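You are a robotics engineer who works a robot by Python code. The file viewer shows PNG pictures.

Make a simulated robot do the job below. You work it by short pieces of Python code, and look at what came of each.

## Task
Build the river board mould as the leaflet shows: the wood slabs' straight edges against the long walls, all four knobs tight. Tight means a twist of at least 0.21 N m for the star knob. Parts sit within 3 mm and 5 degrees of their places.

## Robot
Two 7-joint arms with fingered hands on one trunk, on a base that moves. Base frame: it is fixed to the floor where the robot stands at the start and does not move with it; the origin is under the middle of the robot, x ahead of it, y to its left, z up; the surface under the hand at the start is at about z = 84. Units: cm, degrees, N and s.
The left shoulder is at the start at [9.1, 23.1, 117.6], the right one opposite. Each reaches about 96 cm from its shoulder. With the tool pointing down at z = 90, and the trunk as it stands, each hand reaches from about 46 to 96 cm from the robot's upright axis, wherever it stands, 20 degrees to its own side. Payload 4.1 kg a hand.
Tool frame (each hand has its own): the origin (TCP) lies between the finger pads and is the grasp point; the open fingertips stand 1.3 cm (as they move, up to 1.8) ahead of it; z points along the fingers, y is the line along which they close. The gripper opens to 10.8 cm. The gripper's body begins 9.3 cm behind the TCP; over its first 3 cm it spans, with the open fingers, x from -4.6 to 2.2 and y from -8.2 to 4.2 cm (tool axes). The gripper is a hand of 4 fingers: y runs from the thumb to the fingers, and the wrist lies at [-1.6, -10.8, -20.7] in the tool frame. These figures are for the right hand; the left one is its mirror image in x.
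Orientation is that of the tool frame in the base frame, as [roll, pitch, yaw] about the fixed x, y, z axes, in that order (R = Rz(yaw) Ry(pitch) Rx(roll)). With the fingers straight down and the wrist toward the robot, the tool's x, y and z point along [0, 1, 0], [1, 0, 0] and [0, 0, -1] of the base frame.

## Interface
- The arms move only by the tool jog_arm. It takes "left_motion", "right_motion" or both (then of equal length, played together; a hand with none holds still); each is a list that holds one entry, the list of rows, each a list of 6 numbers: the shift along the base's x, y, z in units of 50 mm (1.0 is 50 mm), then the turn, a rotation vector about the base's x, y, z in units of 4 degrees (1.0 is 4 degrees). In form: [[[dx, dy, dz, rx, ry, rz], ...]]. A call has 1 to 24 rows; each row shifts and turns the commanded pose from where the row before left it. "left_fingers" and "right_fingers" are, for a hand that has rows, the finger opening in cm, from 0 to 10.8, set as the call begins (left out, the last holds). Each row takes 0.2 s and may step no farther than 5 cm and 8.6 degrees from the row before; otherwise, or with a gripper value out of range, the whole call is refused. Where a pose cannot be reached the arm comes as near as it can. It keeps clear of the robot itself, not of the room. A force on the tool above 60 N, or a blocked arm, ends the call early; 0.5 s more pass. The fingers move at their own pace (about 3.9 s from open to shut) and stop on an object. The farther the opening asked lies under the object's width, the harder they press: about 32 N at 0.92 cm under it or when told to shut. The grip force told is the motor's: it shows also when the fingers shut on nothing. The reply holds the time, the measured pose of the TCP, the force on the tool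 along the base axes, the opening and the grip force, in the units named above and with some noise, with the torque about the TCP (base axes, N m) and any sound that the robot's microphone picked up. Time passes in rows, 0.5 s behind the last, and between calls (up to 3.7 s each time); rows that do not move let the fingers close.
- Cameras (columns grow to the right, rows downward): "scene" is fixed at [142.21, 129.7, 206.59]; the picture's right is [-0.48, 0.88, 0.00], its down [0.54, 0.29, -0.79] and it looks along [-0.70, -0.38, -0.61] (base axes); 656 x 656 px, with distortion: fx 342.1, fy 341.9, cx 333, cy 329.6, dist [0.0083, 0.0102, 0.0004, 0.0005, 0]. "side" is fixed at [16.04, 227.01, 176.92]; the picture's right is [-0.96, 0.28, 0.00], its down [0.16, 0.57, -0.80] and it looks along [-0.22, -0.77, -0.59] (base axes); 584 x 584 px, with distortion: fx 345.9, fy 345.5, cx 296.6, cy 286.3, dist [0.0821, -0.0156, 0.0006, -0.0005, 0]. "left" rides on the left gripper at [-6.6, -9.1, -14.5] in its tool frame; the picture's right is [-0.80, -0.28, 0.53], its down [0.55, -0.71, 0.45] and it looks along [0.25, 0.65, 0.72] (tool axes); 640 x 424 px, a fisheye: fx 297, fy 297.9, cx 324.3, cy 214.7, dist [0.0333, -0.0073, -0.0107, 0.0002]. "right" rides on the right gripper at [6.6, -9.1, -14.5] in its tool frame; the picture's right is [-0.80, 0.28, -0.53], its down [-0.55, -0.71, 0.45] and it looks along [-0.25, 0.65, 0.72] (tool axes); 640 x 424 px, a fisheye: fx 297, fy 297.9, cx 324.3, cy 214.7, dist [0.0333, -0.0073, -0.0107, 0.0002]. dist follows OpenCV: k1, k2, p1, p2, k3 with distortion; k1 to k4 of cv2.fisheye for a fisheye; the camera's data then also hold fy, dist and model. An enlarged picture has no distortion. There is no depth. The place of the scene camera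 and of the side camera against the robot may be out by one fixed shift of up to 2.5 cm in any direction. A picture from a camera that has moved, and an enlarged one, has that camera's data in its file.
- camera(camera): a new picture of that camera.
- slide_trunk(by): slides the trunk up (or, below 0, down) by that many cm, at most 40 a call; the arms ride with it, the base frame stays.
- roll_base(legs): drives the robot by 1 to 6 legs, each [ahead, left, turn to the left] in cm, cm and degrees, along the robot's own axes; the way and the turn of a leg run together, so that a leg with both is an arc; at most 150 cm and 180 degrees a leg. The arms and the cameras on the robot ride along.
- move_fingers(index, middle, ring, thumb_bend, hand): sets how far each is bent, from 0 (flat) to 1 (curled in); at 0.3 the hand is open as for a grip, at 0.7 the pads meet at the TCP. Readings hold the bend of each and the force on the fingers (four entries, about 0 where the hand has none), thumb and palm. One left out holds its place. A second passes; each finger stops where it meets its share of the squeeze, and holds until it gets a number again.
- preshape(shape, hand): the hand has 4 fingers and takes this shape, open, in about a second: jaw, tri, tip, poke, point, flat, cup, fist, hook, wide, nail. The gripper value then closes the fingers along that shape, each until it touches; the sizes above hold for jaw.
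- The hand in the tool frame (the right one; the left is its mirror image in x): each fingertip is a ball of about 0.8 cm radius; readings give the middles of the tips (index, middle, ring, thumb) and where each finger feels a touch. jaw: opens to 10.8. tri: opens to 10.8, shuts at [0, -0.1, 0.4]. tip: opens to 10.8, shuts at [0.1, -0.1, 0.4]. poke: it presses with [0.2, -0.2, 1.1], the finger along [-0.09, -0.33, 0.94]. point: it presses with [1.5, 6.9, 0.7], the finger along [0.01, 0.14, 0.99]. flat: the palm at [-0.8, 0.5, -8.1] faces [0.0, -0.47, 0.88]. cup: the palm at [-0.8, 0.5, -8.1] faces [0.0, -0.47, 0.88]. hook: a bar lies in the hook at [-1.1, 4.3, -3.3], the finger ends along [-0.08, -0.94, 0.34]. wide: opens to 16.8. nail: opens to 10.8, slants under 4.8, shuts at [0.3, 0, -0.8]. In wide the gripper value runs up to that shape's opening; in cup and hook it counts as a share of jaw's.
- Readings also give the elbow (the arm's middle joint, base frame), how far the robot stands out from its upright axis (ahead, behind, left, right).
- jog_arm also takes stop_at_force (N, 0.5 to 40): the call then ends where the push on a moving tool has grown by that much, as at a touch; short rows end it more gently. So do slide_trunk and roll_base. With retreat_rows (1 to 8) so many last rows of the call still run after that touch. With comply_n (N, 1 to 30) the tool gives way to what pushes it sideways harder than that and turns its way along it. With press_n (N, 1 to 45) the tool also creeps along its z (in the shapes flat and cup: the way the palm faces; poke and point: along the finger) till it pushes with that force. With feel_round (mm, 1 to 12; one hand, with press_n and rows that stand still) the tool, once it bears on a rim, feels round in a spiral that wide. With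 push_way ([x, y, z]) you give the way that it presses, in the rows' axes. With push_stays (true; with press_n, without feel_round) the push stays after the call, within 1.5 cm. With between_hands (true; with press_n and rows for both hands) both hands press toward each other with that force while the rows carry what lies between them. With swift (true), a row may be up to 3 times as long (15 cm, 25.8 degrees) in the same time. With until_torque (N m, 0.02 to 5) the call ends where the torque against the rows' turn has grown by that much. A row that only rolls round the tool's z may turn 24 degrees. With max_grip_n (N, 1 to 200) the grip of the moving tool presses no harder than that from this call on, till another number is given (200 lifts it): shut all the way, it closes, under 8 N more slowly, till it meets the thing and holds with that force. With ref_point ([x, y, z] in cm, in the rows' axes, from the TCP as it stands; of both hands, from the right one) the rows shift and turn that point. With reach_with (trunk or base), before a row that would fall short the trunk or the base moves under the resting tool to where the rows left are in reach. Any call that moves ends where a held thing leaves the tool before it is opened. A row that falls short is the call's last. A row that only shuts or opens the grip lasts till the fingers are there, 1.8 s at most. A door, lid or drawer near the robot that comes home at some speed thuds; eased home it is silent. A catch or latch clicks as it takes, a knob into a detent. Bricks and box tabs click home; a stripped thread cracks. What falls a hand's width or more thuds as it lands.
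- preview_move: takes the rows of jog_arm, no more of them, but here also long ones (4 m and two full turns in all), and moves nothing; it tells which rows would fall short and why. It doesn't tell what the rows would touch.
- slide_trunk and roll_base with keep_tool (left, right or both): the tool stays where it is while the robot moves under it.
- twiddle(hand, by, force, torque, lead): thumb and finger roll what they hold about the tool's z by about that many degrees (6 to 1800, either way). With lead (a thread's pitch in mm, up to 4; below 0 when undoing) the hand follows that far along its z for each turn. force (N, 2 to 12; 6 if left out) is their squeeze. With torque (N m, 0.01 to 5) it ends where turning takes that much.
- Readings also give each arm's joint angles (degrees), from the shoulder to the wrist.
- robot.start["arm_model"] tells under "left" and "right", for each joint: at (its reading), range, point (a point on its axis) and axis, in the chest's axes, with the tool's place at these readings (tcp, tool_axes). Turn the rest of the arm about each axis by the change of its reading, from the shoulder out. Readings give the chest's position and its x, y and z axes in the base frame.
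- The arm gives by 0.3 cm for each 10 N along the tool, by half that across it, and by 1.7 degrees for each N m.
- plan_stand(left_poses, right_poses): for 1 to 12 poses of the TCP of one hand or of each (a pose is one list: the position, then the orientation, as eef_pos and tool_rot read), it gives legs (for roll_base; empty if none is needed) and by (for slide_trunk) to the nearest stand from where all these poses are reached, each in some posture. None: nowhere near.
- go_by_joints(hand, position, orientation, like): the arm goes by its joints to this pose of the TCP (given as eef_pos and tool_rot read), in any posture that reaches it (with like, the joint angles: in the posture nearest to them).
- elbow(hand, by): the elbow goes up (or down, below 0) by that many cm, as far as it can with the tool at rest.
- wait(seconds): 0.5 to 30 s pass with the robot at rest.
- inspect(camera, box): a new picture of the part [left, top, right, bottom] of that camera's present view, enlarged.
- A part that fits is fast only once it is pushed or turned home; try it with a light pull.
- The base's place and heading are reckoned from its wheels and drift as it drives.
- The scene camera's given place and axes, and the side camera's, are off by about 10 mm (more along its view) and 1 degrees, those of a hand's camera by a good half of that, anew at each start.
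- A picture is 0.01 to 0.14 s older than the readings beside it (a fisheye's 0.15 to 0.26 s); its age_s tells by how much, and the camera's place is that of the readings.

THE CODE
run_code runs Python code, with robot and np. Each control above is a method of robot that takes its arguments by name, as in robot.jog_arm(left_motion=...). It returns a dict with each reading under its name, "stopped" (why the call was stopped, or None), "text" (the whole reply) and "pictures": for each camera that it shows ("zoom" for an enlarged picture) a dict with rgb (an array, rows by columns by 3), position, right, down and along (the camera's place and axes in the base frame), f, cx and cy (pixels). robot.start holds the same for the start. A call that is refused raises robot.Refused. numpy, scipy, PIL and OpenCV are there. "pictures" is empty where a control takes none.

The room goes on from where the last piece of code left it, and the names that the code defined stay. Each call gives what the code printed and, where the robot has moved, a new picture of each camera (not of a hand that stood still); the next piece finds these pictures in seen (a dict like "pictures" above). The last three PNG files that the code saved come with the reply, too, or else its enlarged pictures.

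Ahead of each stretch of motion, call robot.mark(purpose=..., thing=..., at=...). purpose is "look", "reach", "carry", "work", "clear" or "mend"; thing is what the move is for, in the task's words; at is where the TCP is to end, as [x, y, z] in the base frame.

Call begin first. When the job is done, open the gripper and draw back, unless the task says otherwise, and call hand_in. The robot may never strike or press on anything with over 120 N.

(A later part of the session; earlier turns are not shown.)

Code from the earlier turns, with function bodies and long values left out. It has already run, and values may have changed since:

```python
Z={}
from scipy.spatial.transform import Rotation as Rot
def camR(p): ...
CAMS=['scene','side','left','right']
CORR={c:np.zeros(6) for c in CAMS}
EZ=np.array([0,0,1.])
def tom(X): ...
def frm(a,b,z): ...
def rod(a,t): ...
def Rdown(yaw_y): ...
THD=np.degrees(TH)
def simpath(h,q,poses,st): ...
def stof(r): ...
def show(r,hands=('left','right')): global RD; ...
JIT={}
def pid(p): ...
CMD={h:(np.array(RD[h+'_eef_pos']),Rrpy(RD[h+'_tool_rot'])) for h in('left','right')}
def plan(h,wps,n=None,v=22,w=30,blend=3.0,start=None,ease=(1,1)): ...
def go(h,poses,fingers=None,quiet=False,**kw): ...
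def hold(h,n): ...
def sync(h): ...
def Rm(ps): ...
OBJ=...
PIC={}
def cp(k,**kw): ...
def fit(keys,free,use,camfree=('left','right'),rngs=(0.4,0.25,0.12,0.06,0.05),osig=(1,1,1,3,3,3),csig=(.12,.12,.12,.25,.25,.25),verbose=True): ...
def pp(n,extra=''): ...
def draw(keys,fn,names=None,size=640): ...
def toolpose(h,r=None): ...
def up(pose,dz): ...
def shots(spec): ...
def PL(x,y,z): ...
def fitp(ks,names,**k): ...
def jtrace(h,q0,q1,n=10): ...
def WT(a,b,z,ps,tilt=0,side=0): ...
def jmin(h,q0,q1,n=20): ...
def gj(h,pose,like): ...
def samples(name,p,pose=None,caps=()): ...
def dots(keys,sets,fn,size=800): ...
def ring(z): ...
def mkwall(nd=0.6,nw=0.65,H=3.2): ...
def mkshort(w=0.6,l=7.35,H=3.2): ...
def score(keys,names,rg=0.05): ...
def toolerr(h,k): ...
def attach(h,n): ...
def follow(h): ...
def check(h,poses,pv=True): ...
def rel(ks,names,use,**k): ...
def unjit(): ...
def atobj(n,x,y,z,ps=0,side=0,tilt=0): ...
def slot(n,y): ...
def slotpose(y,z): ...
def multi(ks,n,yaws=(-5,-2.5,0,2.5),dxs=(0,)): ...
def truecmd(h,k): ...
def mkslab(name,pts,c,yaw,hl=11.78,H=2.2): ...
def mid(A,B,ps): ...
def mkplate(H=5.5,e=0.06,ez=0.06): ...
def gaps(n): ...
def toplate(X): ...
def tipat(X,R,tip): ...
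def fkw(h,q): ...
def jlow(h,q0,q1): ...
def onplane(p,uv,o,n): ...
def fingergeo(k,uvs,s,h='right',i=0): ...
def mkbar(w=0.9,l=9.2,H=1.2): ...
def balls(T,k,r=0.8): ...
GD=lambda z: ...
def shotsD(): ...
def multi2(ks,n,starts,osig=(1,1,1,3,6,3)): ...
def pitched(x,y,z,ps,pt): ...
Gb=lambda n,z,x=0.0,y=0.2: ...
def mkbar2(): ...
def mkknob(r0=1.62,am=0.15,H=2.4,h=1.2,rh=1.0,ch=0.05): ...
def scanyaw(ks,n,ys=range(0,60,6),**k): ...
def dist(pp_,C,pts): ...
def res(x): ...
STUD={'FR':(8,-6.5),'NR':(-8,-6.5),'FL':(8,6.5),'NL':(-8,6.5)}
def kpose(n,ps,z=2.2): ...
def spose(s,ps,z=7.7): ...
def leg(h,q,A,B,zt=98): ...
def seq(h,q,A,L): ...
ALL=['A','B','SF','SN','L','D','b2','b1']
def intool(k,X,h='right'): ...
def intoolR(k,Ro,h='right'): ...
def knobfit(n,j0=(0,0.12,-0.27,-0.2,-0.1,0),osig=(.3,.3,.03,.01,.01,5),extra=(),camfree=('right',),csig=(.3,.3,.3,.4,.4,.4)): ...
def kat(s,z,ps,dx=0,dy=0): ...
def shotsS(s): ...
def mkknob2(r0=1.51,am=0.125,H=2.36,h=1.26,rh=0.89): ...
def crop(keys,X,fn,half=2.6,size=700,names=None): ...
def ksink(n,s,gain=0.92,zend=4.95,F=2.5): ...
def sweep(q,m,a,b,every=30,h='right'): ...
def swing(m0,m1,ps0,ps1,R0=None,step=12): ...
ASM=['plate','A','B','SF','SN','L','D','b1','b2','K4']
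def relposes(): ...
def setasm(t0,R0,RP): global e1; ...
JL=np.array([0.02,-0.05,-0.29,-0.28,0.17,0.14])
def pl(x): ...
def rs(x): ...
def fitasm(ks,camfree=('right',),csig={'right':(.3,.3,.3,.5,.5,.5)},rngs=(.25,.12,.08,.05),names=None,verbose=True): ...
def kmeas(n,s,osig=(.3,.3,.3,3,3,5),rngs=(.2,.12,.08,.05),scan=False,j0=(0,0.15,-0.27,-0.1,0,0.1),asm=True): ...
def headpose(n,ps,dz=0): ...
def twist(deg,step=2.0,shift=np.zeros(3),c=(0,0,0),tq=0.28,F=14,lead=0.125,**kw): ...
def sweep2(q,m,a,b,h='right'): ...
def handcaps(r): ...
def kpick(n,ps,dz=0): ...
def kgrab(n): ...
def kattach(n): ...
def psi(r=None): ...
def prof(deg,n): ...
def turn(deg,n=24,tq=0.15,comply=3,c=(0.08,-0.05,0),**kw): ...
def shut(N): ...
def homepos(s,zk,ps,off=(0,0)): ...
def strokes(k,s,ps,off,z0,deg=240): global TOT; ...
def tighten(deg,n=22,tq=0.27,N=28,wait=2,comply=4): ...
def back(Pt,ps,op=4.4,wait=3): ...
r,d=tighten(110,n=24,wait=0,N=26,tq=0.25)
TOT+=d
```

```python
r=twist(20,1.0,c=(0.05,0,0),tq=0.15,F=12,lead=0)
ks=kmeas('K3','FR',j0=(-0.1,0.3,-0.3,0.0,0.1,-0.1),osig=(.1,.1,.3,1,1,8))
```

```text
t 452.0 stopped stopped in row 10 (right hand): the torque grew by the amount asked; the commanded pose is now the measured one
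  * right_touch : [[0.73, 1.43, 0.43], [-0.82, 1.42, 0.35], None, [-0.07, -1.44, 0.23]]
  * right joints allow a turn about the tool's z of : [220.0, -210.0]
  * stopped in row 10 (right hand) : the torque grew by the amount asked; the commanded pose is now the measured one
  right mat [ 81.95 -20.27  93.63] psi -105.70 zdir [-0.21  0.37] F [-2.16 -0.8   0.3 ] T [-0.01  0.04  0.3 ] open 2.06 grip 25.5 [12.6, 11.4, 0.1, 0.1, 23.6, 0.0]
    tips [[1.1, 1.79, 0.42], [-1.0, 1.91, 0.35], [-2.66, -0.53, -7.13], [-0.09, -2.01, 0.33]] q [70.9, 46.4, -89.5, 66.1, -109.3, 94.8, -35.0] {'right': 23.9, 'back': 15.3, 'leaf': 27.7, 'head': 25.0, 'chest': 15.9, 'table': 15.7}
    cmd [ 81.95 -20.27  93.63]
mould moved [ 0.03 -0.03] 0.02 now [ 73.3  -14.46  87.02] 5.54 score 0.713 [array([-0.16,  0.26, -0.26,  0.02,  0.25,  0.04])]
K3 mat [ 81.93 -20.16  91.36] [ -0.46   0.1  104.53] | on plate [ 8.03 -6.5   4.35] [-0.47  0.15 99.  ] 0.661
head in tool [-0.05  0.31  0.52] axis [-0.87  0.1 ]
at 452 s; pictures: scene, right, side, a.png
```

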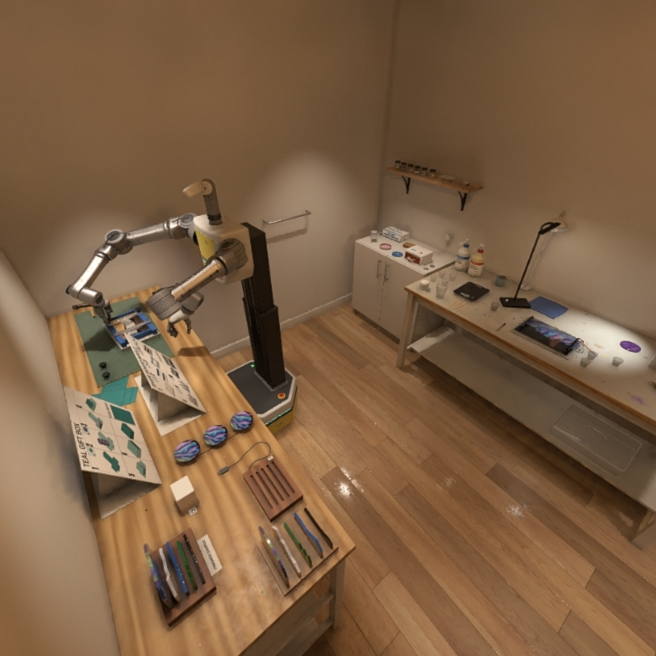

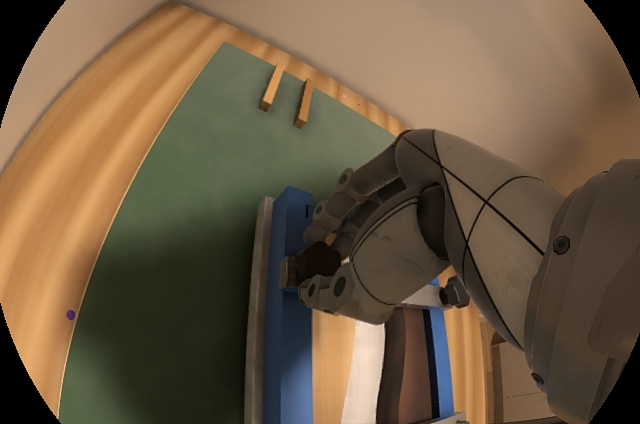

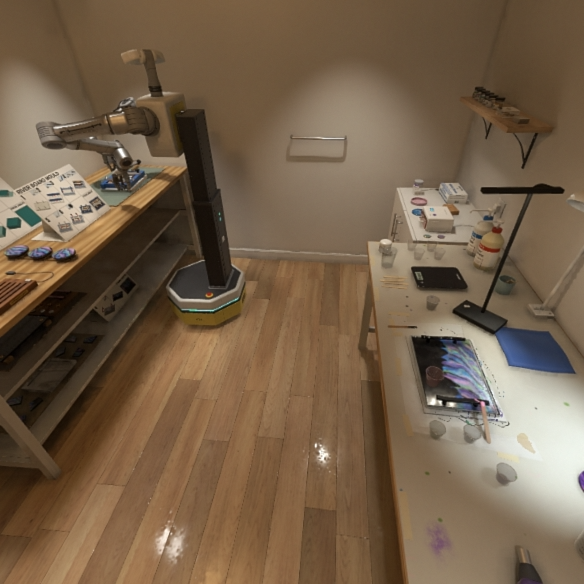

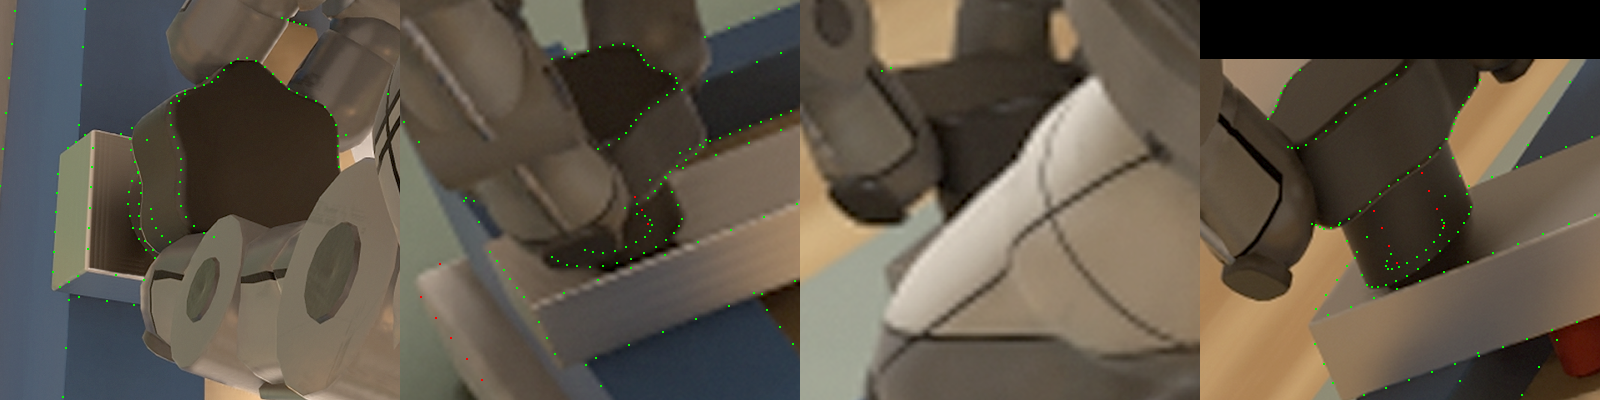

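```python
ASM.append('K3')
A=CMD['right']; unjit(); st=stof(RD)
k12=shots([('scene',frm(91.6,12,86),12)])
for n in('K1','K2'): OBJ[n][1][2]=84.7; fit(k12,[n],[],camfree=(),osig=(.5,.5,.01,.01,.01,5),rngs=(.3,.15,.08,.05))
P=plan('right',[up(A,4.5),kpick('K2',12,10.5),kpick('K2',18,3)],v=18,w=38,blend=1.6)
q,cl,mg,em,dq=simpath('right',np.array(RD['right_joint angles']),P,st); print(q,cl,mg,em,dq)
q,t=leg('right',q,kpick('K2',18),spose('FL',-10,7)); print(t)
m=tom(spose('FL',-10,7)[0])
for i in range(2): q=sweep2(q,m,-10,-280); q=sweep2(q,m,-280,-10)
robot.mark(purpose='clear',thing='second star knob',at=up(A,4)[0].round(1).tolist())
r=go('right',[A],fingers=4.7)
robot.mark(purpose='reach',thing='third star knob',at=kpick('K2',18)[0].round(1).tolist())
if RD['right_opening']>4 and check('right',P):
    r=go('right',P)
    ks=knobfit('K2',extra=[('right',OBJ['K1'][1],40)],osig=(.1,.1,.02,.01,.01,2))
    kq=shots([('scene',PL(8,-6.5,6),6),('left',PL(8,-6.5,6),25)]); JIT[pid(Z[kq[1]])]=JL.copy()
    fit(kq,['K3'],[],camfree=(),osig=(.1,.1,.1,.3,.3,8),rngs=(.15,.08,.05))
    draw(ks+kq,'a.png',size=520)
```

```text
sc573/K1 136 0.28; 
K1 mat [92.16 16.07 84.7 ] [ 0.    0.   58.76] | on plate [21.71 28.57 -2.33] [-0.04  0.03 53.22] sd [0.02 0.01 0.01 0.01 0.01 0.97]
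sc573/K2 41 0.92; 
K2 mat [91.86  8.16 84.7 ] [-0.   -0.   44.75] | on plate [20.65 20.73 -2.33] [-0.05  0.02 39.21] sd [0.04 0.05 0.01 0.01 0.01 2.25]
[  74.51   30.38  -95.35   59.67 -117.31   32.55 -130.17] 8.655266970348801 17.441681881484058 0.011499064667702721 9.887124343837428
cl 8.7 mg 24 e 0.01 dq 11 q [  75.   54.  -96.  100. -140.   59.  -83.]
  -10->-280 err 0.00 margin 3 dq/5deg 5.6 {'right': 19.1, 'back': 10.6, 'leaf': 14.6, 'head': 23.5, 'chest': 12.1, 'table': 14.0} [ 38.  44. -37.  71. -89.  67. 114.]
  -280->-10 err 0.00 margin 3 dq/5deg 5.6 {'right': 19.1, 'back': 10.6, 'leaf': 14.6, 'head': 23.5, 'chest': 12.1, 'table': 14.0} [  75.   54.  -96.  100. -140.   59.  -84.]
  -10->-280 err 0.00 margin 3 dq/5deg 5.6 {'right': 19.2, 'back': 10.6, 'leaf': 14.6, 'head': 23.5, 'chest': 12.1, 'table': 13.9} [ 37.  44. -36.  71. -90.  68. 114.]
  -280->-10 err 0.00 margin 3 dq/5deg 5.6 {'right': 19.2, 'back': 10.6, 'leaf': 14.6, 'head': 23.5, 'chest': 12.1, 'table': 13.9} [  74.   54.  -95.  100. -140.   59.  -84.]
t 453.5 stopped None
  * left_mean force : [0.13, -0.04, 0.11]
  * right_mean force : [-0.72, -0.17, 0.45]
  * right joints allow a turn about the tool's z of : [220.0, -210.0]
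  right mat [ 81.94 -20.26  93.43] psi -106.20 zdir [-0.2   0.37] F [ 0.27  0.65 -0.8 ] T [ 0.02 -0.   -0.02] open 4.68 grip 0.0 [0.0, 0.0, 0.0, 0.0, 0.0, 0.1]
    tips [[0.96, 3.14, 0.35], [-0.94, 3.12, 0.42], [-2.72, -0.77, -5.94], [-0.32, -3.24, 0.35]] q [70.9, 46.3, -89.4, 65.9, -109.1, 95.0, -34.7] {'right': 24.0, 'back': 15.2, 'leaf': 27.6, 'head': 24.9, 'chest': 15.9, 'table': 15.7}
    cmd [ 81.95 -20.27  93.63]
n 22 max step 3.31 cm 7.60 deg sim q [  75.   30.  -95.   60. -117.   33. -130.] clear 8.7 margin 17 err 0.01 dq 10
t 458.3 stopped None
  * right joints allow a turn about the tool's z of : [90.0, -10.0]
  right mat [91.63  8.11 89.73] psi 17.70 zdir [-0.28  0.22] F [ 1.25 -0.13 -0.5 ] T [ 0.   -0.01 -0.01] open 4.69 grip 0.1 [0.0, 0.0, 0.0, 0.1, 0.0, 0.0]
    tips [[0.84, 3.08, 0.44], [-0.94, 3.12, 0.42], [-2.72, -0.77, -5.94], [-0.32, -3.24, 0.35]] q [74.9, 30.7, -95.8, 60.9, -118.4, 32.9, -128.2] {'right': 34.2, 'back': 11.2, 'leaf': 9.4, 'head': 22.0, 'chest': 12.8, 'table': 11.6}
    cmd [91.83  8.1  89.86]
ri574/K2 42 1.39; sc575/K2 32 0.61; 
K2 mat [91.88  8.15 84.7 ] [-0.   -0.   44.92] | on plate [20.67 20.71 -2.33] [-0.05  0.02 39.38] sd [0.05 0.06 0.02 0.01 0.01 0.85]
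cam [-0.28  0.01 -0.04 -0.05 -0.19 -0.04]
head in tool [-0.32  0.41  3.06] axis [ 0.39 -0.35]
le578/K3 96 0.39; 
K3 mat [ 81.86 -20.22  91.46] [ -0.46   0.26 104.46] | on plate [ 7.96 -6.55  4.45] [-0.46  0.31 98.92] sd [0.07 0.05 0.03 0.21 0.21 1.18]
at 458 s; pictures: scene, right, side, a.png
```

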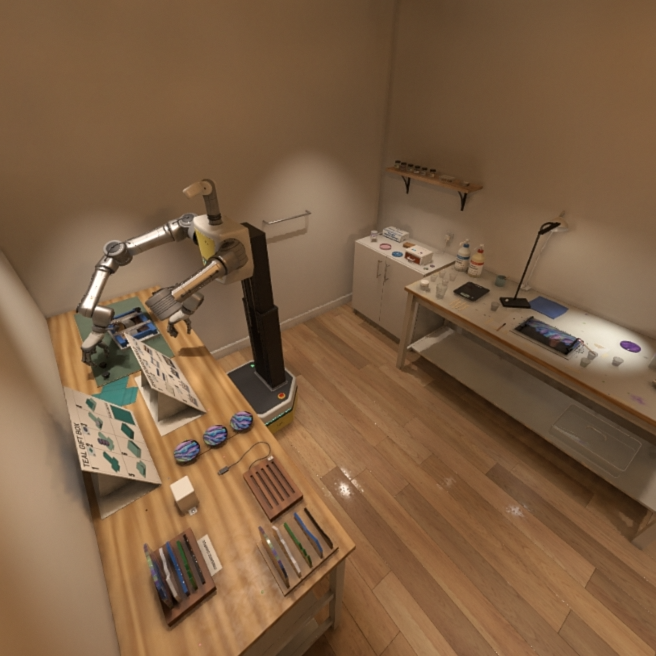

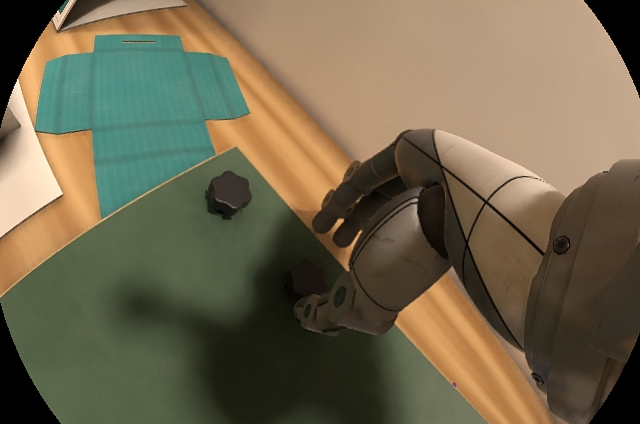

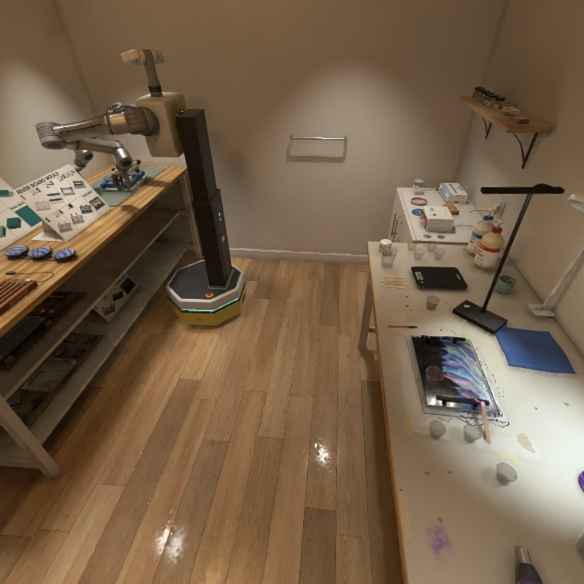

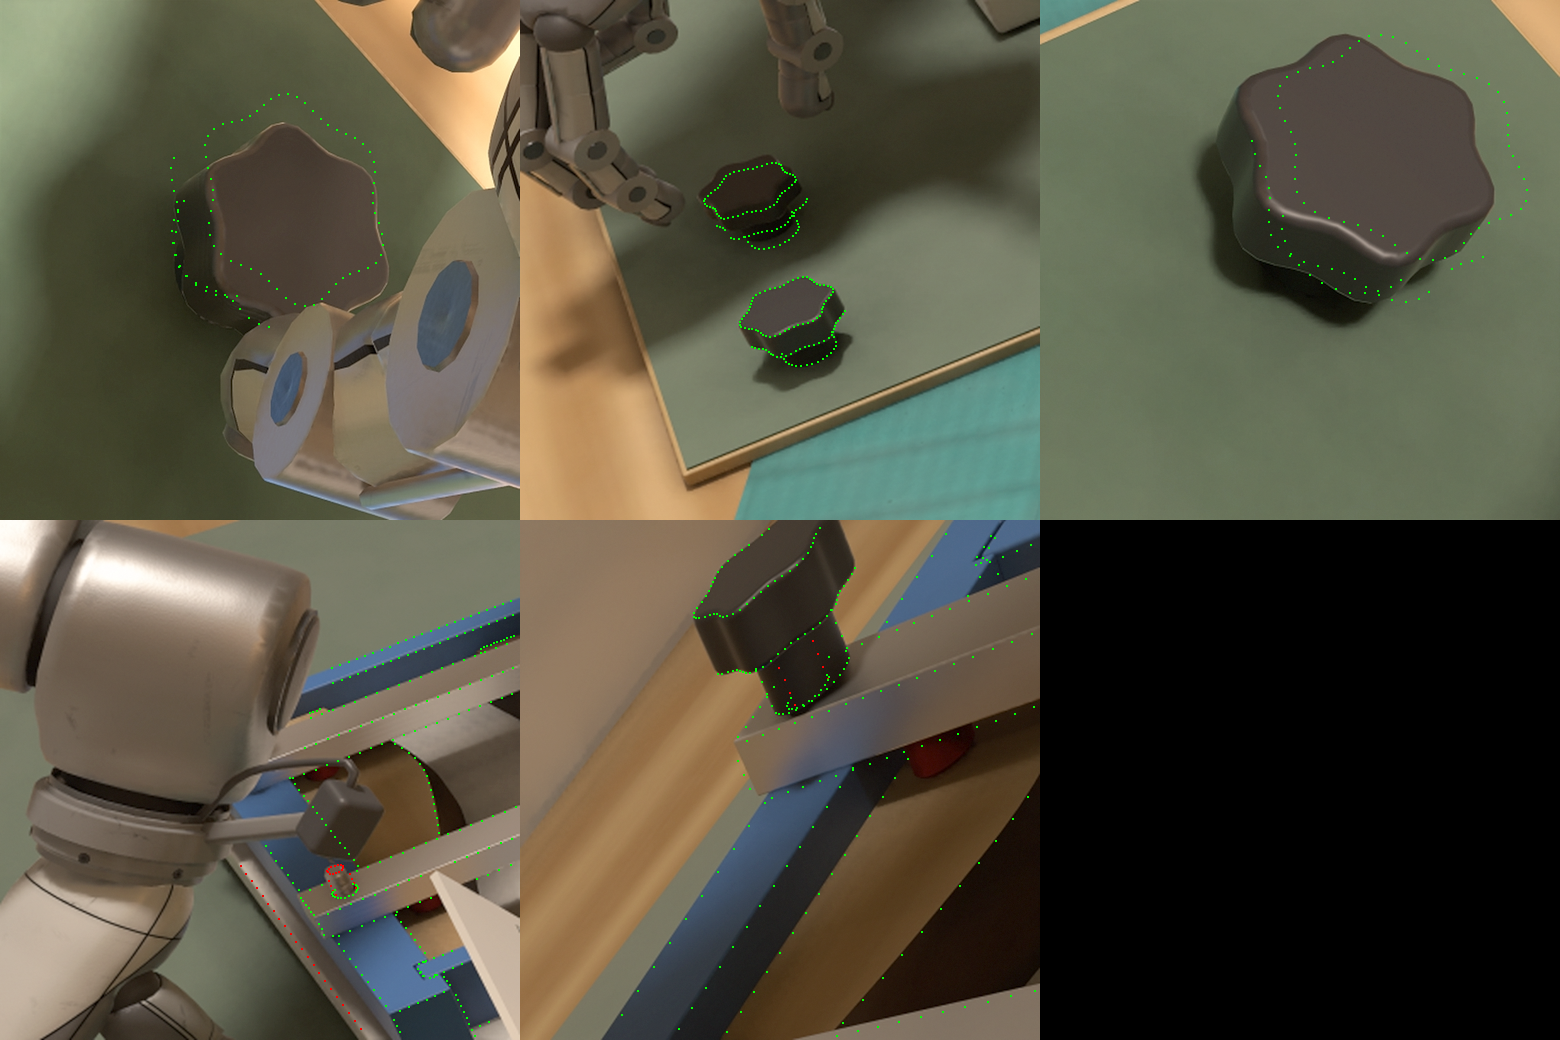

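```python
OBJ['K2'][1]=frm(91.85,7.6,84.7); OBJ['K2'][2]=Rm(48)
JIT[pid(Z[ks[0]])]=np.array([0,0.1,-0.2,0,0,0.])
fit(ks,['K2','K1'],[],camfree=('right',),csig=(.3,.3,.3,.4,.4,.4),osig=(.2,.2,.02,.01,.01,3),rngs=(.3,.15,.08,.05))
print(intool(ks[0],OBJ['K2'][1]+EZ*1.8))
draw(ks,'a.png',size=520)
```

```text
ri574/K2 107 1.23; sc575/K2 130 0.49; sc575/K1 133 0.31; ri576/K1 120 0.41; 
K2 mat [91.95  7.54 84.69] [ 0.    0.   48.44] | on plate [20.68 20.09 -2.33] [-0.05  0.02 42.9 ] sd [0.02 0.02 0.02 0.01 0.01 0.41]
K1 mat [92.16 16.08 84.71] [ 0.    0.   59.09] | on plate [21.72 28.57 -2.33] [-0.04  0.03 53.55] sd [0.02 0.02 0.02 0.01 0.01 0.31]
cam [0.02 0.17 0.13 0.39 0.03 0.14]
[-0.59  0.05  3.12]
at 458 s; pictures: a.png
```

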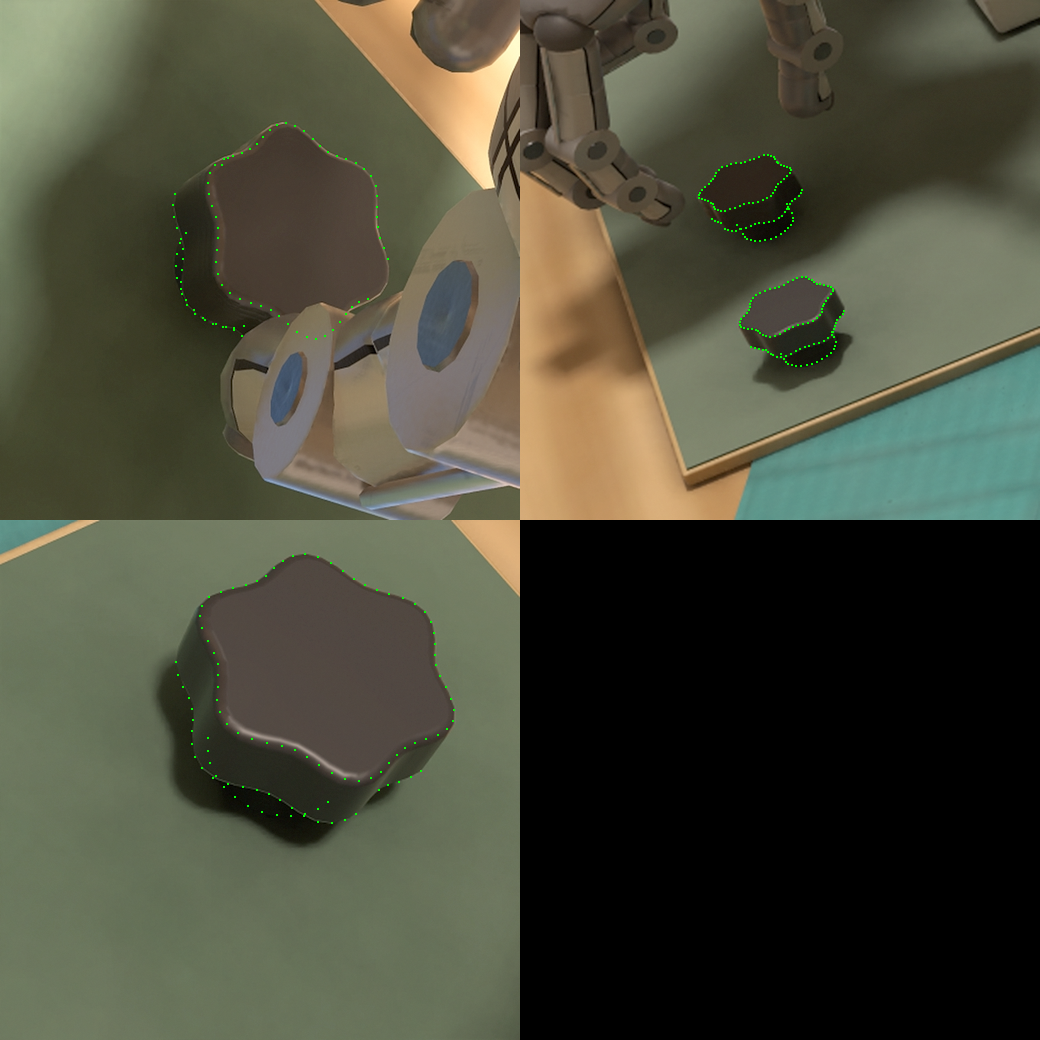

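```python
def kgrab(n):
    c=intool(ks[0],OBJ[n][1]+EZ*1.8); A=CMD['right']; zr=RD['right_eef_pos'][2]-86.49+0.05; cam=np.array([6.6,-9.1,-14.5]); z=(c[2]+zr)/2; c=cam+(c-cam)*(z-cam[2])/(c[2]-cam[2])
    d=A[1]@np.array([c[0]-0.08,c[1]-0.33,0])*0.9
    r=go('right',plan('right',[(A[0]+d-EZ*1.3,A[1]),(A[0]+d-EZ*(c[2]-0.4),A[1])],v=5,blend=0.4),stop_at_force=3)
    if r['stopped']: return False
    r=go('right',hold('right',1),fingers=0,max_grip_n=10)
    f=r['right_finger forces']; return min(f[0],f[1])>1 and f[4]>4
if kgrab('K2'):
    kattach('K2'); A=CMD['right']; Bh=kat('FL',6.3,-10,-0.05,-0.1)
    robot.mark(purpose='carry',thing='third star knob',at=kat('FL',4.85,-10)[0].round(1).tolist())
    P=plan('right',[up(A,10),up(Bh,1.5),Bh],v=18,w=36,blend=1.8)
    if check('right',P):
        r=go('right',P); follow('right')
        ks=kmeas('K2','FL',osig=(.4,.4,.4,3,3,8),rngs=(.35,.2,.12,.08,.05),scan=True)
```

```text
t 460.9 stopped None
  * right joints allow a turn about the tool's z of : [80.0, 0.0]
  right mat [91.82  7.35 86.97] psi 17.70 zdir [-0.19  0.26] F [-0.69  1.12 -1.1 ] T [ 0.02  0.01 -0.01] open 4.69 grip 0.1 [0.0, 0.0, 0.1, 0.0, 0.0, 0.0]
    tips [[0.84, 3.08, 0.44], [-0.94, 3.12, 0.42], [-2.72, -0.77, -5.94], [-0.32, -3.24, 0.35]] q [72.6, 29.4, -96.2, 57.7, -118.8, 30.4, -129.2] {'right': 34.5, 'back': 11.2, 'leaf': 10.1, 'head': 22.4, 'chest': 12.5, 'table': 8.9}
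    cmd [91.82  7.43 87.06]
t 462.8 stopped None
  * left_mean force : [0.15, -0.07, -0.03]
  * right_mean force : [0.15, -0.13, 0.2]
  * right_touch : [[0.96, 1.25, 0.49], [-0.59, 1.25, 0.38], None, [-0.09, -1.6, 0.24]]
  * right joints allow a turn about the tool's z of : [80.0, 0.0]
  right mat [91.8   7.34 86.99] psi 17.70 zdir [-0.19  0.26] F [-0.46 -0.19 -0.5 ] T [0.01 0.01 0.01] open 2.28 grip 7.9 [5.0, 2.5, 0.0, 0.0, 7.9, 0.0]
    tips [[1.01, 1.74, 0.5], [-0.86, 1.78, 0.42], [-2.72, -0.87, -6.6], [-0.06, -2.25, 0.33]] q [72.6, 29.5, -96.2, 57.7, -118.8, 30.4, -129.3] {'right': 34.4, 'back': 11.2, 'leaf': 10.2, 'head': 22.4, 'chest': 12.5, 'table': 9.0}
    cmd [91.82  7.43 87.06]
[ 0.16 -0.08  2.3 ]
n 12 max step 3.48 cm 5.25 deg sim q [  76.   55.  -96.  101. -138.   59.  -85.] clear 8.9 margin 26 err 0.02 dq 11
t 466.4 stopped None
  * right_touch : [[0.9, 1.27, 0.52], [-0.6, 1.25, 0.46], None, [-0.01, -1.56, 0.29]]
  * right joints allow a turn about the tool's z of : [310.0, -40.0]
  right mat [80.72 -7.47 95.69] psi -10.50 zdir [-0.14  0.33] F [-0.2 -0.3 -0.7] T [ 0.01 -0.01  0.01] open 2.26 grip 10.0 [6.3, 3.7, 0.0, 0.0, 10.0, 0.0]
    tips [[1.01, 1.74, 0.5], [-0.93, 1.75, 0.39], [-2.66, -0.4, -7.02], [-0.06, -2.25, 0.33]] q [75.6, 55.4, -94.6, 101.4, -138.0, 60.0, -84.6] {'right': 20.0, 'back': 22.8, 'leaf': 20.7, 'head': 25.2, 'chest': 17.4, 'table': 17.5}
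    cmd [80.66 -7.5  95.62]
mould moved [0.03 0.01] -0.19 now [ 73.33 -14.44  87.02] 5.34 score 0.968 [array([-0.13,  0.15, -0.17, -0.17,  0.02,  0.05])]
K2 mat [80.64 -7.12 93.57] [-1.23 -0.12 25.46] | on plate [7.96 6.61 6.55] [-1.28 -0.12 20.12] [1.097, 1.105, 1.105, 1.142, 1.146, 1.101]
K2 mat [80.72 -7.18 93.45] [-0.91 -0.25 25.99] | on plate [8.04 6.55 6.43] [-0.97 -0.25 20.65] 0.745
head in tool [0.26 0.21 0.4 ] axis [ 0.85 -1.01]
at 466 s; pictures: scene, right, side, a.png
```

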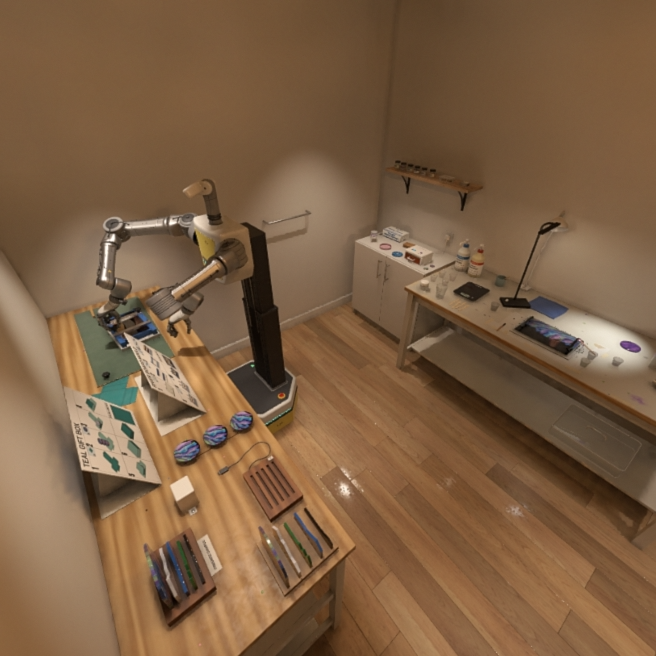

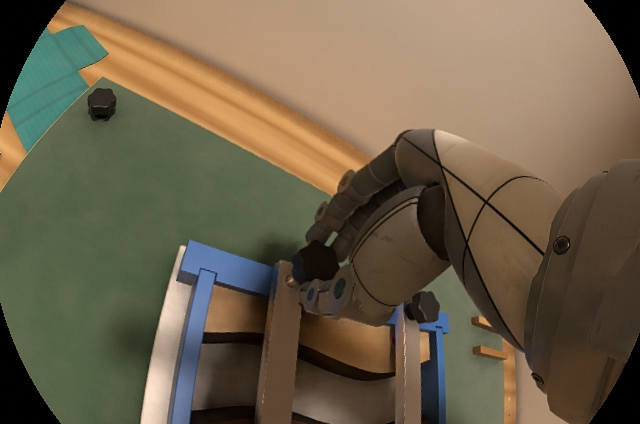

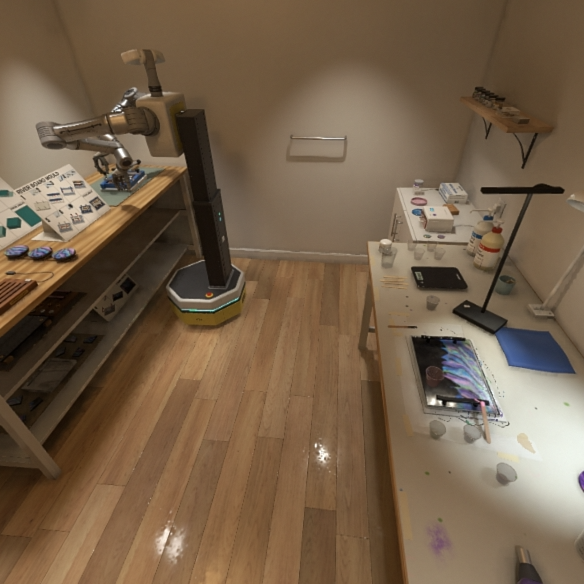

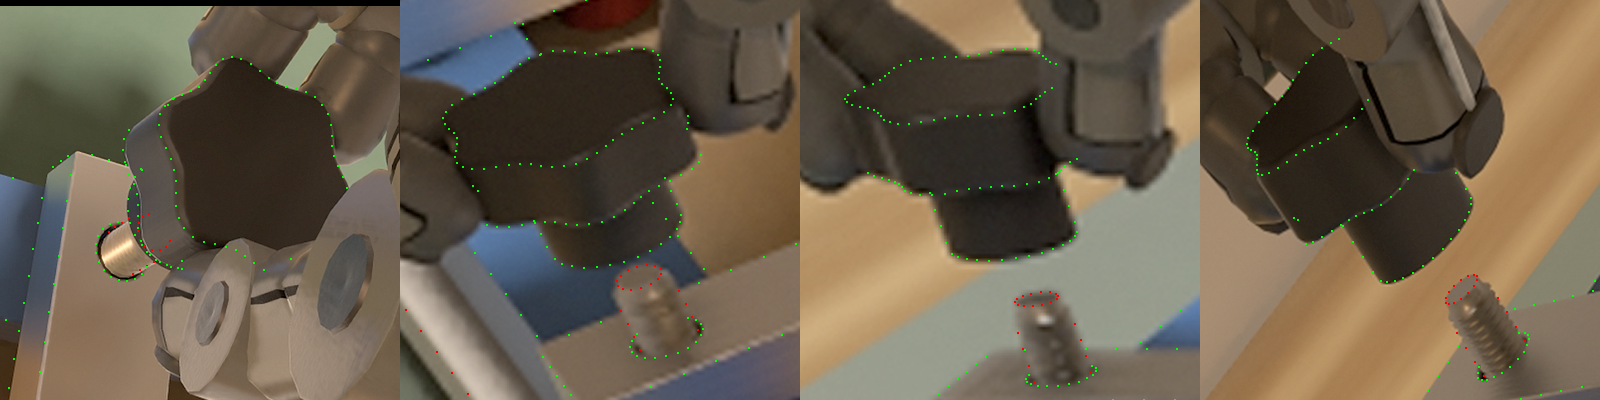

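```python
r=ksink('K2','FL',zend=4.65,F=3.5)
ks=kmeas('K2','FL')
```

```text
t 468.5 stopped stopped in row 8 (right hand): the force on the tool changed by as much as was asked; the commanded pose now lies on the row's line, as far along as the tool got
  * right_touch : [[0.87, 1.3, 0.39], [-0.56, 1.23, 0.37], None, [-0.1, -1.66, 0.3]]
  * right joints allow a turn about the tool's z of : [310.0, -50.0]
  * stopped in row 8 (right hand) : the force on the tool changed by as much as was asked; the commanded pose now lies on the row's line, as far along as the tool got
  right mat [80.61 -7.48 94.67] psi -10.50 zdir [-0.04  0.31] F [ 0.47 -0.35  1.3 ] T [-0.02 -0.02 -0.02] open 2.24 grip 9.5 [6.5, 2.9, 0.0, 0.1, 9.9, 0.0]
    tips [[1.01, 1.74, 0.5], [-1.0, 1.68, 0.38], [-2.66, -0.4, -7.02], [-0.06, -2.25, 0.33]] q [74.7, 54.8, -94.7, 101.0, -139.1, 59.9, -83.9] {'right': 20.1, 'back': 23.0, 'leaf': 20.6, 'head': 25.3, 'chest': 17.3, 'table': 16.6}
    cmd [80.61 -7.48 94.67]
z by reading 5.413153563723784
mould moved [-0.  0.] 0.02 now [ 73.33 -14.44  87.02] 5.36 score 0.988 [array([-0.1 ,  0.05, -0.24, -0.21, -0.12, -0.  ])]
K2 mat [80.5  -7.1  92.55] [ 0.82  1.23 25.2 ] | on plate [7.83 6.65 5.53] [ 0.77  1.23 19.84] 0.886
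head in tool [0.24 0.12 0.34] axis [0.29 1.04]
at 468 s; pictures: scene, right, side, a.png
```

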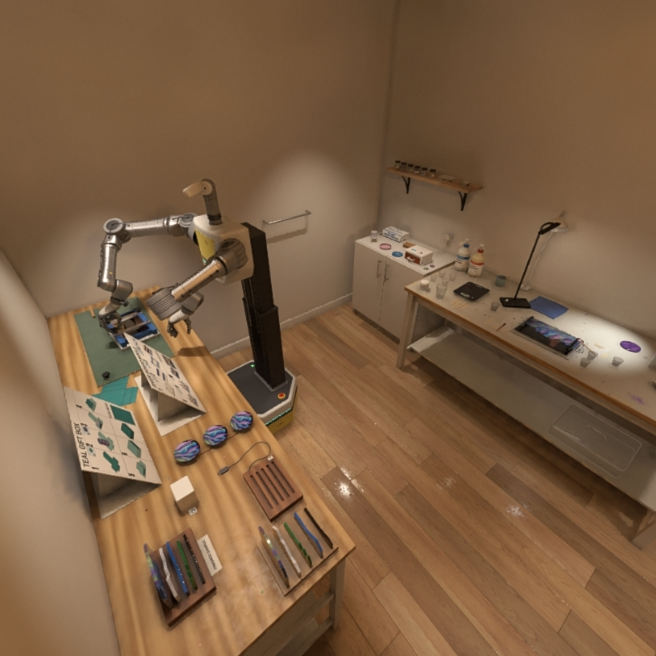

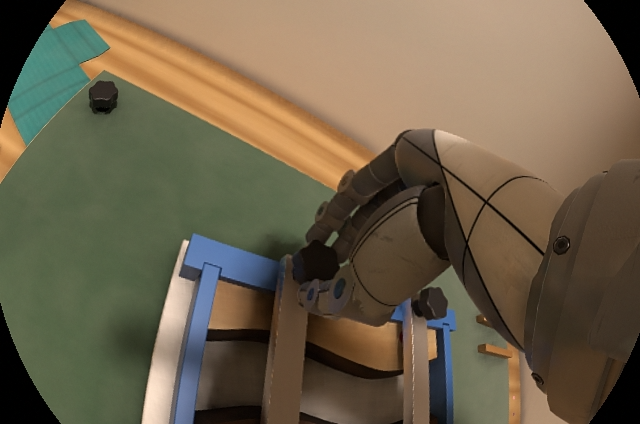

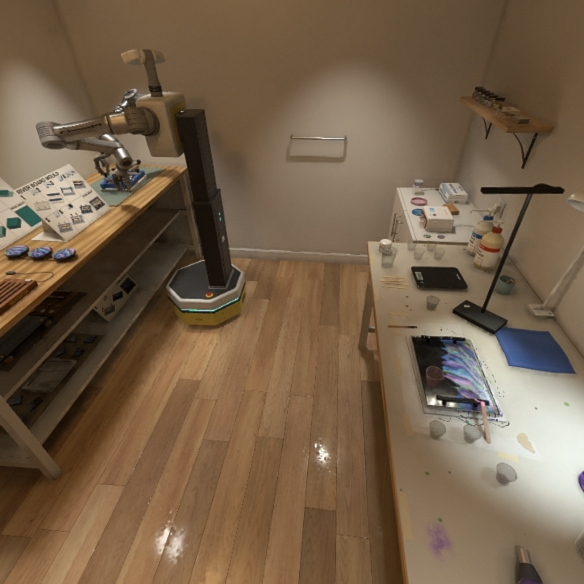

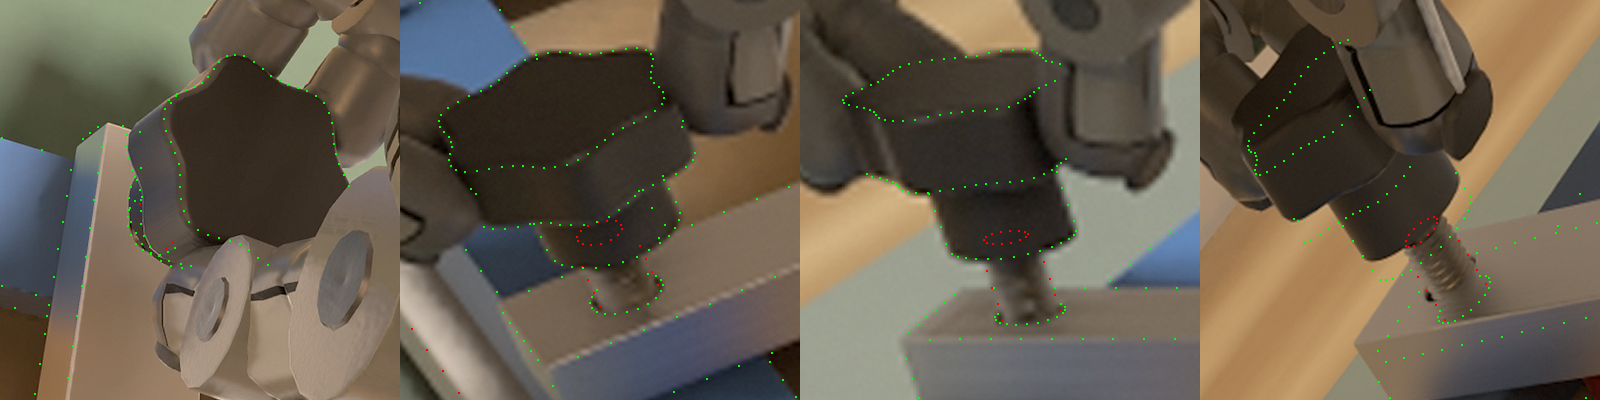

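```python
def setpose(k,pos,R):
    p=Z[k]; R0=camR(p); JIT[pid(p)]=np.r_[R0.T@(pos-p['position']),np.degrees(Rot.from_matrix(R0.T@R).as_rotvec())]-CORR[PIC[k][0]]
g=cp('le436',j=np.array([0.05,-0.08,-0.31,-0.26,0.16,0.14])); LC=(g['position'].copy(),camR(g))
print(Z['le436']['position'],Z[ks[-1]]['position'],PIC['le436'][1]['left_tool_rot'],RD['left_tool_rot'])
def kmeas(n,s,osig=(.3,.3,.3,3,3,5),rngs=(.2,.12,.08,.05),scan=False,j0=(0,0.15,-0.27,-0.1,0,0.1),asm=True):
    unjit(); X=OBJ[n][1]
    ks=shots([('right',X+EZ,55),('scene',X,6),('side',X,6),('right',PL(STUD[s][0]*0.3,STUD[s][1]*0.3,3),140),('scene',PL(0,0,3),26),('left',X+EZ*0.5,28),('left',PL(0,3,3),85)])
    JIT[pid(Z[ks[0]])]=np.array(j0,float); setpose(ks[-1],*LC)
    if asm: fitasm([ks[3],ks[4],ks[-1]],rngs=(.4,.25,.12,.06),camfree=('left','right'),csig={'right':(.3,.3,.3,.5,.5,.5),'left':(.05,.05,.05,.1,.1,.1)})
    fit(ks,['b1'],['plate']+ALL[:-1],camfree=CAMS,osig=(.001,)*6,csig=(.3,.3,.3,.5,.5,.5),rngs=(.15,.08,.05),verbose=False)
    kk=ks[:3]+ks[5:6]
    if scan: scanyaw(kk,n,ys=range(0,60,10),osig=osig,rngs=rngs)
    rel(ks,[n],ALL,osig=osig,csig=(.3,.3,.3,.5,.5,.5),rngs=rngs,verbose=False); pp(n,str(score(ks,[n])))
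    print('head in tool',intool(ks[0],OBJ[n][1]+OBJ[n][2][:,2]*1.8),'axis',np.degrees(intoolR(ks[0],OBJ[n][2])[:2,2]))
    crop(kk,OBJ[n][1]+EZ*0.6,'a.png',size=400,half=3)
    return ks
ks=kmeas('K2','FL')
```

```text
[ 45.49  -2.23 108.93] [ 45.47  -2.24 109.09] [179.9, 0.4, 39.2] [179.9, 0.4, 39.2]
mould moved [-0.02  0.  ] 0.22 now [ 73.31 -14.44  87.02] 5.58 score 0.706 [array([ 0.1 ,  0.11, -0.23, -0.32,  0.24,  0.22]), array([-0.11,  0.11, -0.28, -0.1 , -0.22, -0.16])]
K2 mat [80.51 -7.09 92.54] [-0.49 -0.1  25.66] | on plate [7.87 6.62 5.52] [-0.55 -0.1  20.08] 0.739
head in tool [0.24 0.15 0.39] axis [ 0.66 -0.73]
at 468 s; pictures: a.png
```

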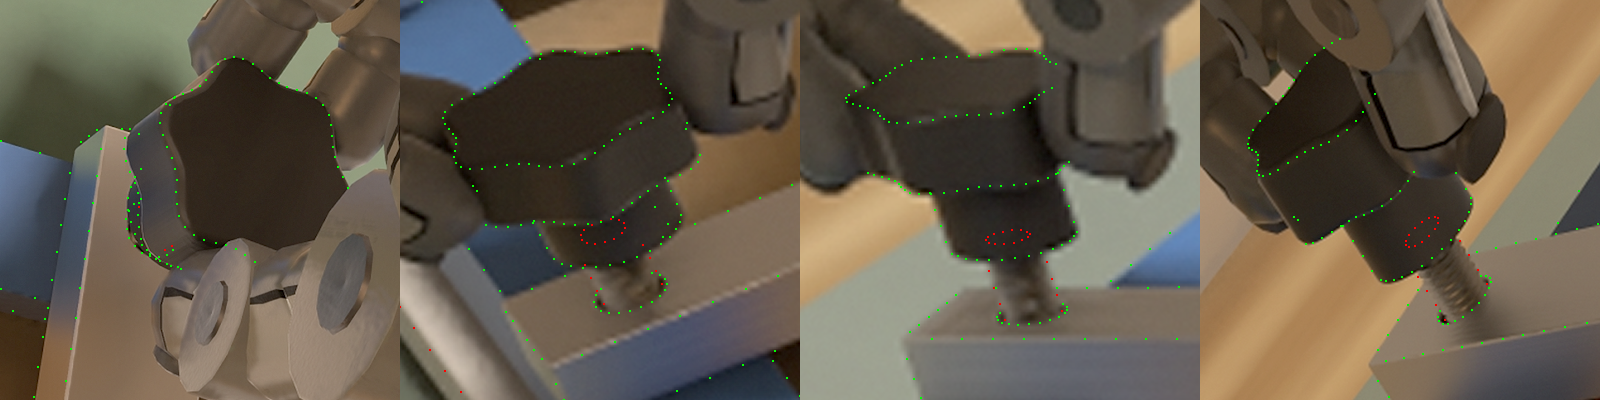

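```python
def ksink2(n,s,gain=1.0,zend=4.65,F=3.5):
    o=toplate(OBJ[n][1]); A=CMD['right']; Rp_=OBJ['plate'][2]; z0=RD['right_eef_pos'][2]
    d=Rp_@np.array([STUD[s][0]-o[0],STUD[s][1]-o[1],0])*gain
    B=(A[0]+d+EZ*0.06,A[1]); P=[(A[0]+d*0.4+EZ*0.07,A[1]),B,B]+plan('right',[(A[0]+d+EZ*(zend-o[2]),A[1])],v=1.2,start=B)
    r=go('right',P,stop_at_force=F)
    OBJ[n][1]=PL(*STUD[s],o[2]+r['right_eef_pos'][2]-z0); return r
r=ksink2('K2','FL')
ks=kmeas('K2','FL')
```

```text
t 470.9 stopped stopped in row 10 (right hand): the force on the tool changed by as much as was asked; the commanded pose now lies on the row's line, as far along as the tool got
  * right_touch : [[0.86, 1.45, 0.49], [-0.56, 1.3, 0.4], None, [-0.01, -1.53, 0.25]]
  * right joints allow a turn about the tool's z of : [310.0, -130.0]
  * stopped in row 10 (right hand) : the force on the tool changed by as much as was asked; the commanded pose now lies on the row's line, as far along as the tool got
  right mat [80.72 -7.62 94.04] psi -10.50 zdir [0.09 0.49] F [ 1.11 -0.84  0.7 ] T [ 0.   -0.03 -0.04] open 2.13 grip 10.1 [7.2, 3.6, 0.0, 0.1, 9.1, 0.0]
    tips [[1.01, 1.92, 0.53], [-1.0, 1.68, 0.38], [-2.66, -0.4, -7.02], [-0.04, -2.11, 0.41]] q [74.1, 54.6, -94.8, 100.5, -139.8, 59.5, -83.7] {'right': 20.1, 'back': 22.9, 'leaf': 20.7, 'head': 25.4, 'chest': 17.3, 'table': 15.9}
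    cmd [80.72 -7.62 94.04]
mould moved [-0.01  0.02] 0.03 now [ 73.3  -14.42  87.02] 5.61 score 0.715 [array([ 0.11,  0.1 , -0.24, -0.33,  0.21,  0.23]), array([-0.21,  0.02, -0.19,  0.03, -0.13, -0.14])]
K2 mat [80.67 -7.21 91.9 ] [-0.32 -0.4  25.82] | on plate [8.04 6.46 4.88] [-0.37 -0.4  20.21] 0.763
head in tool [0.14 0.04 0.35] axis [ 0.53 -0.59]
at 471 s; pictures: scene, right, side, a.png
```

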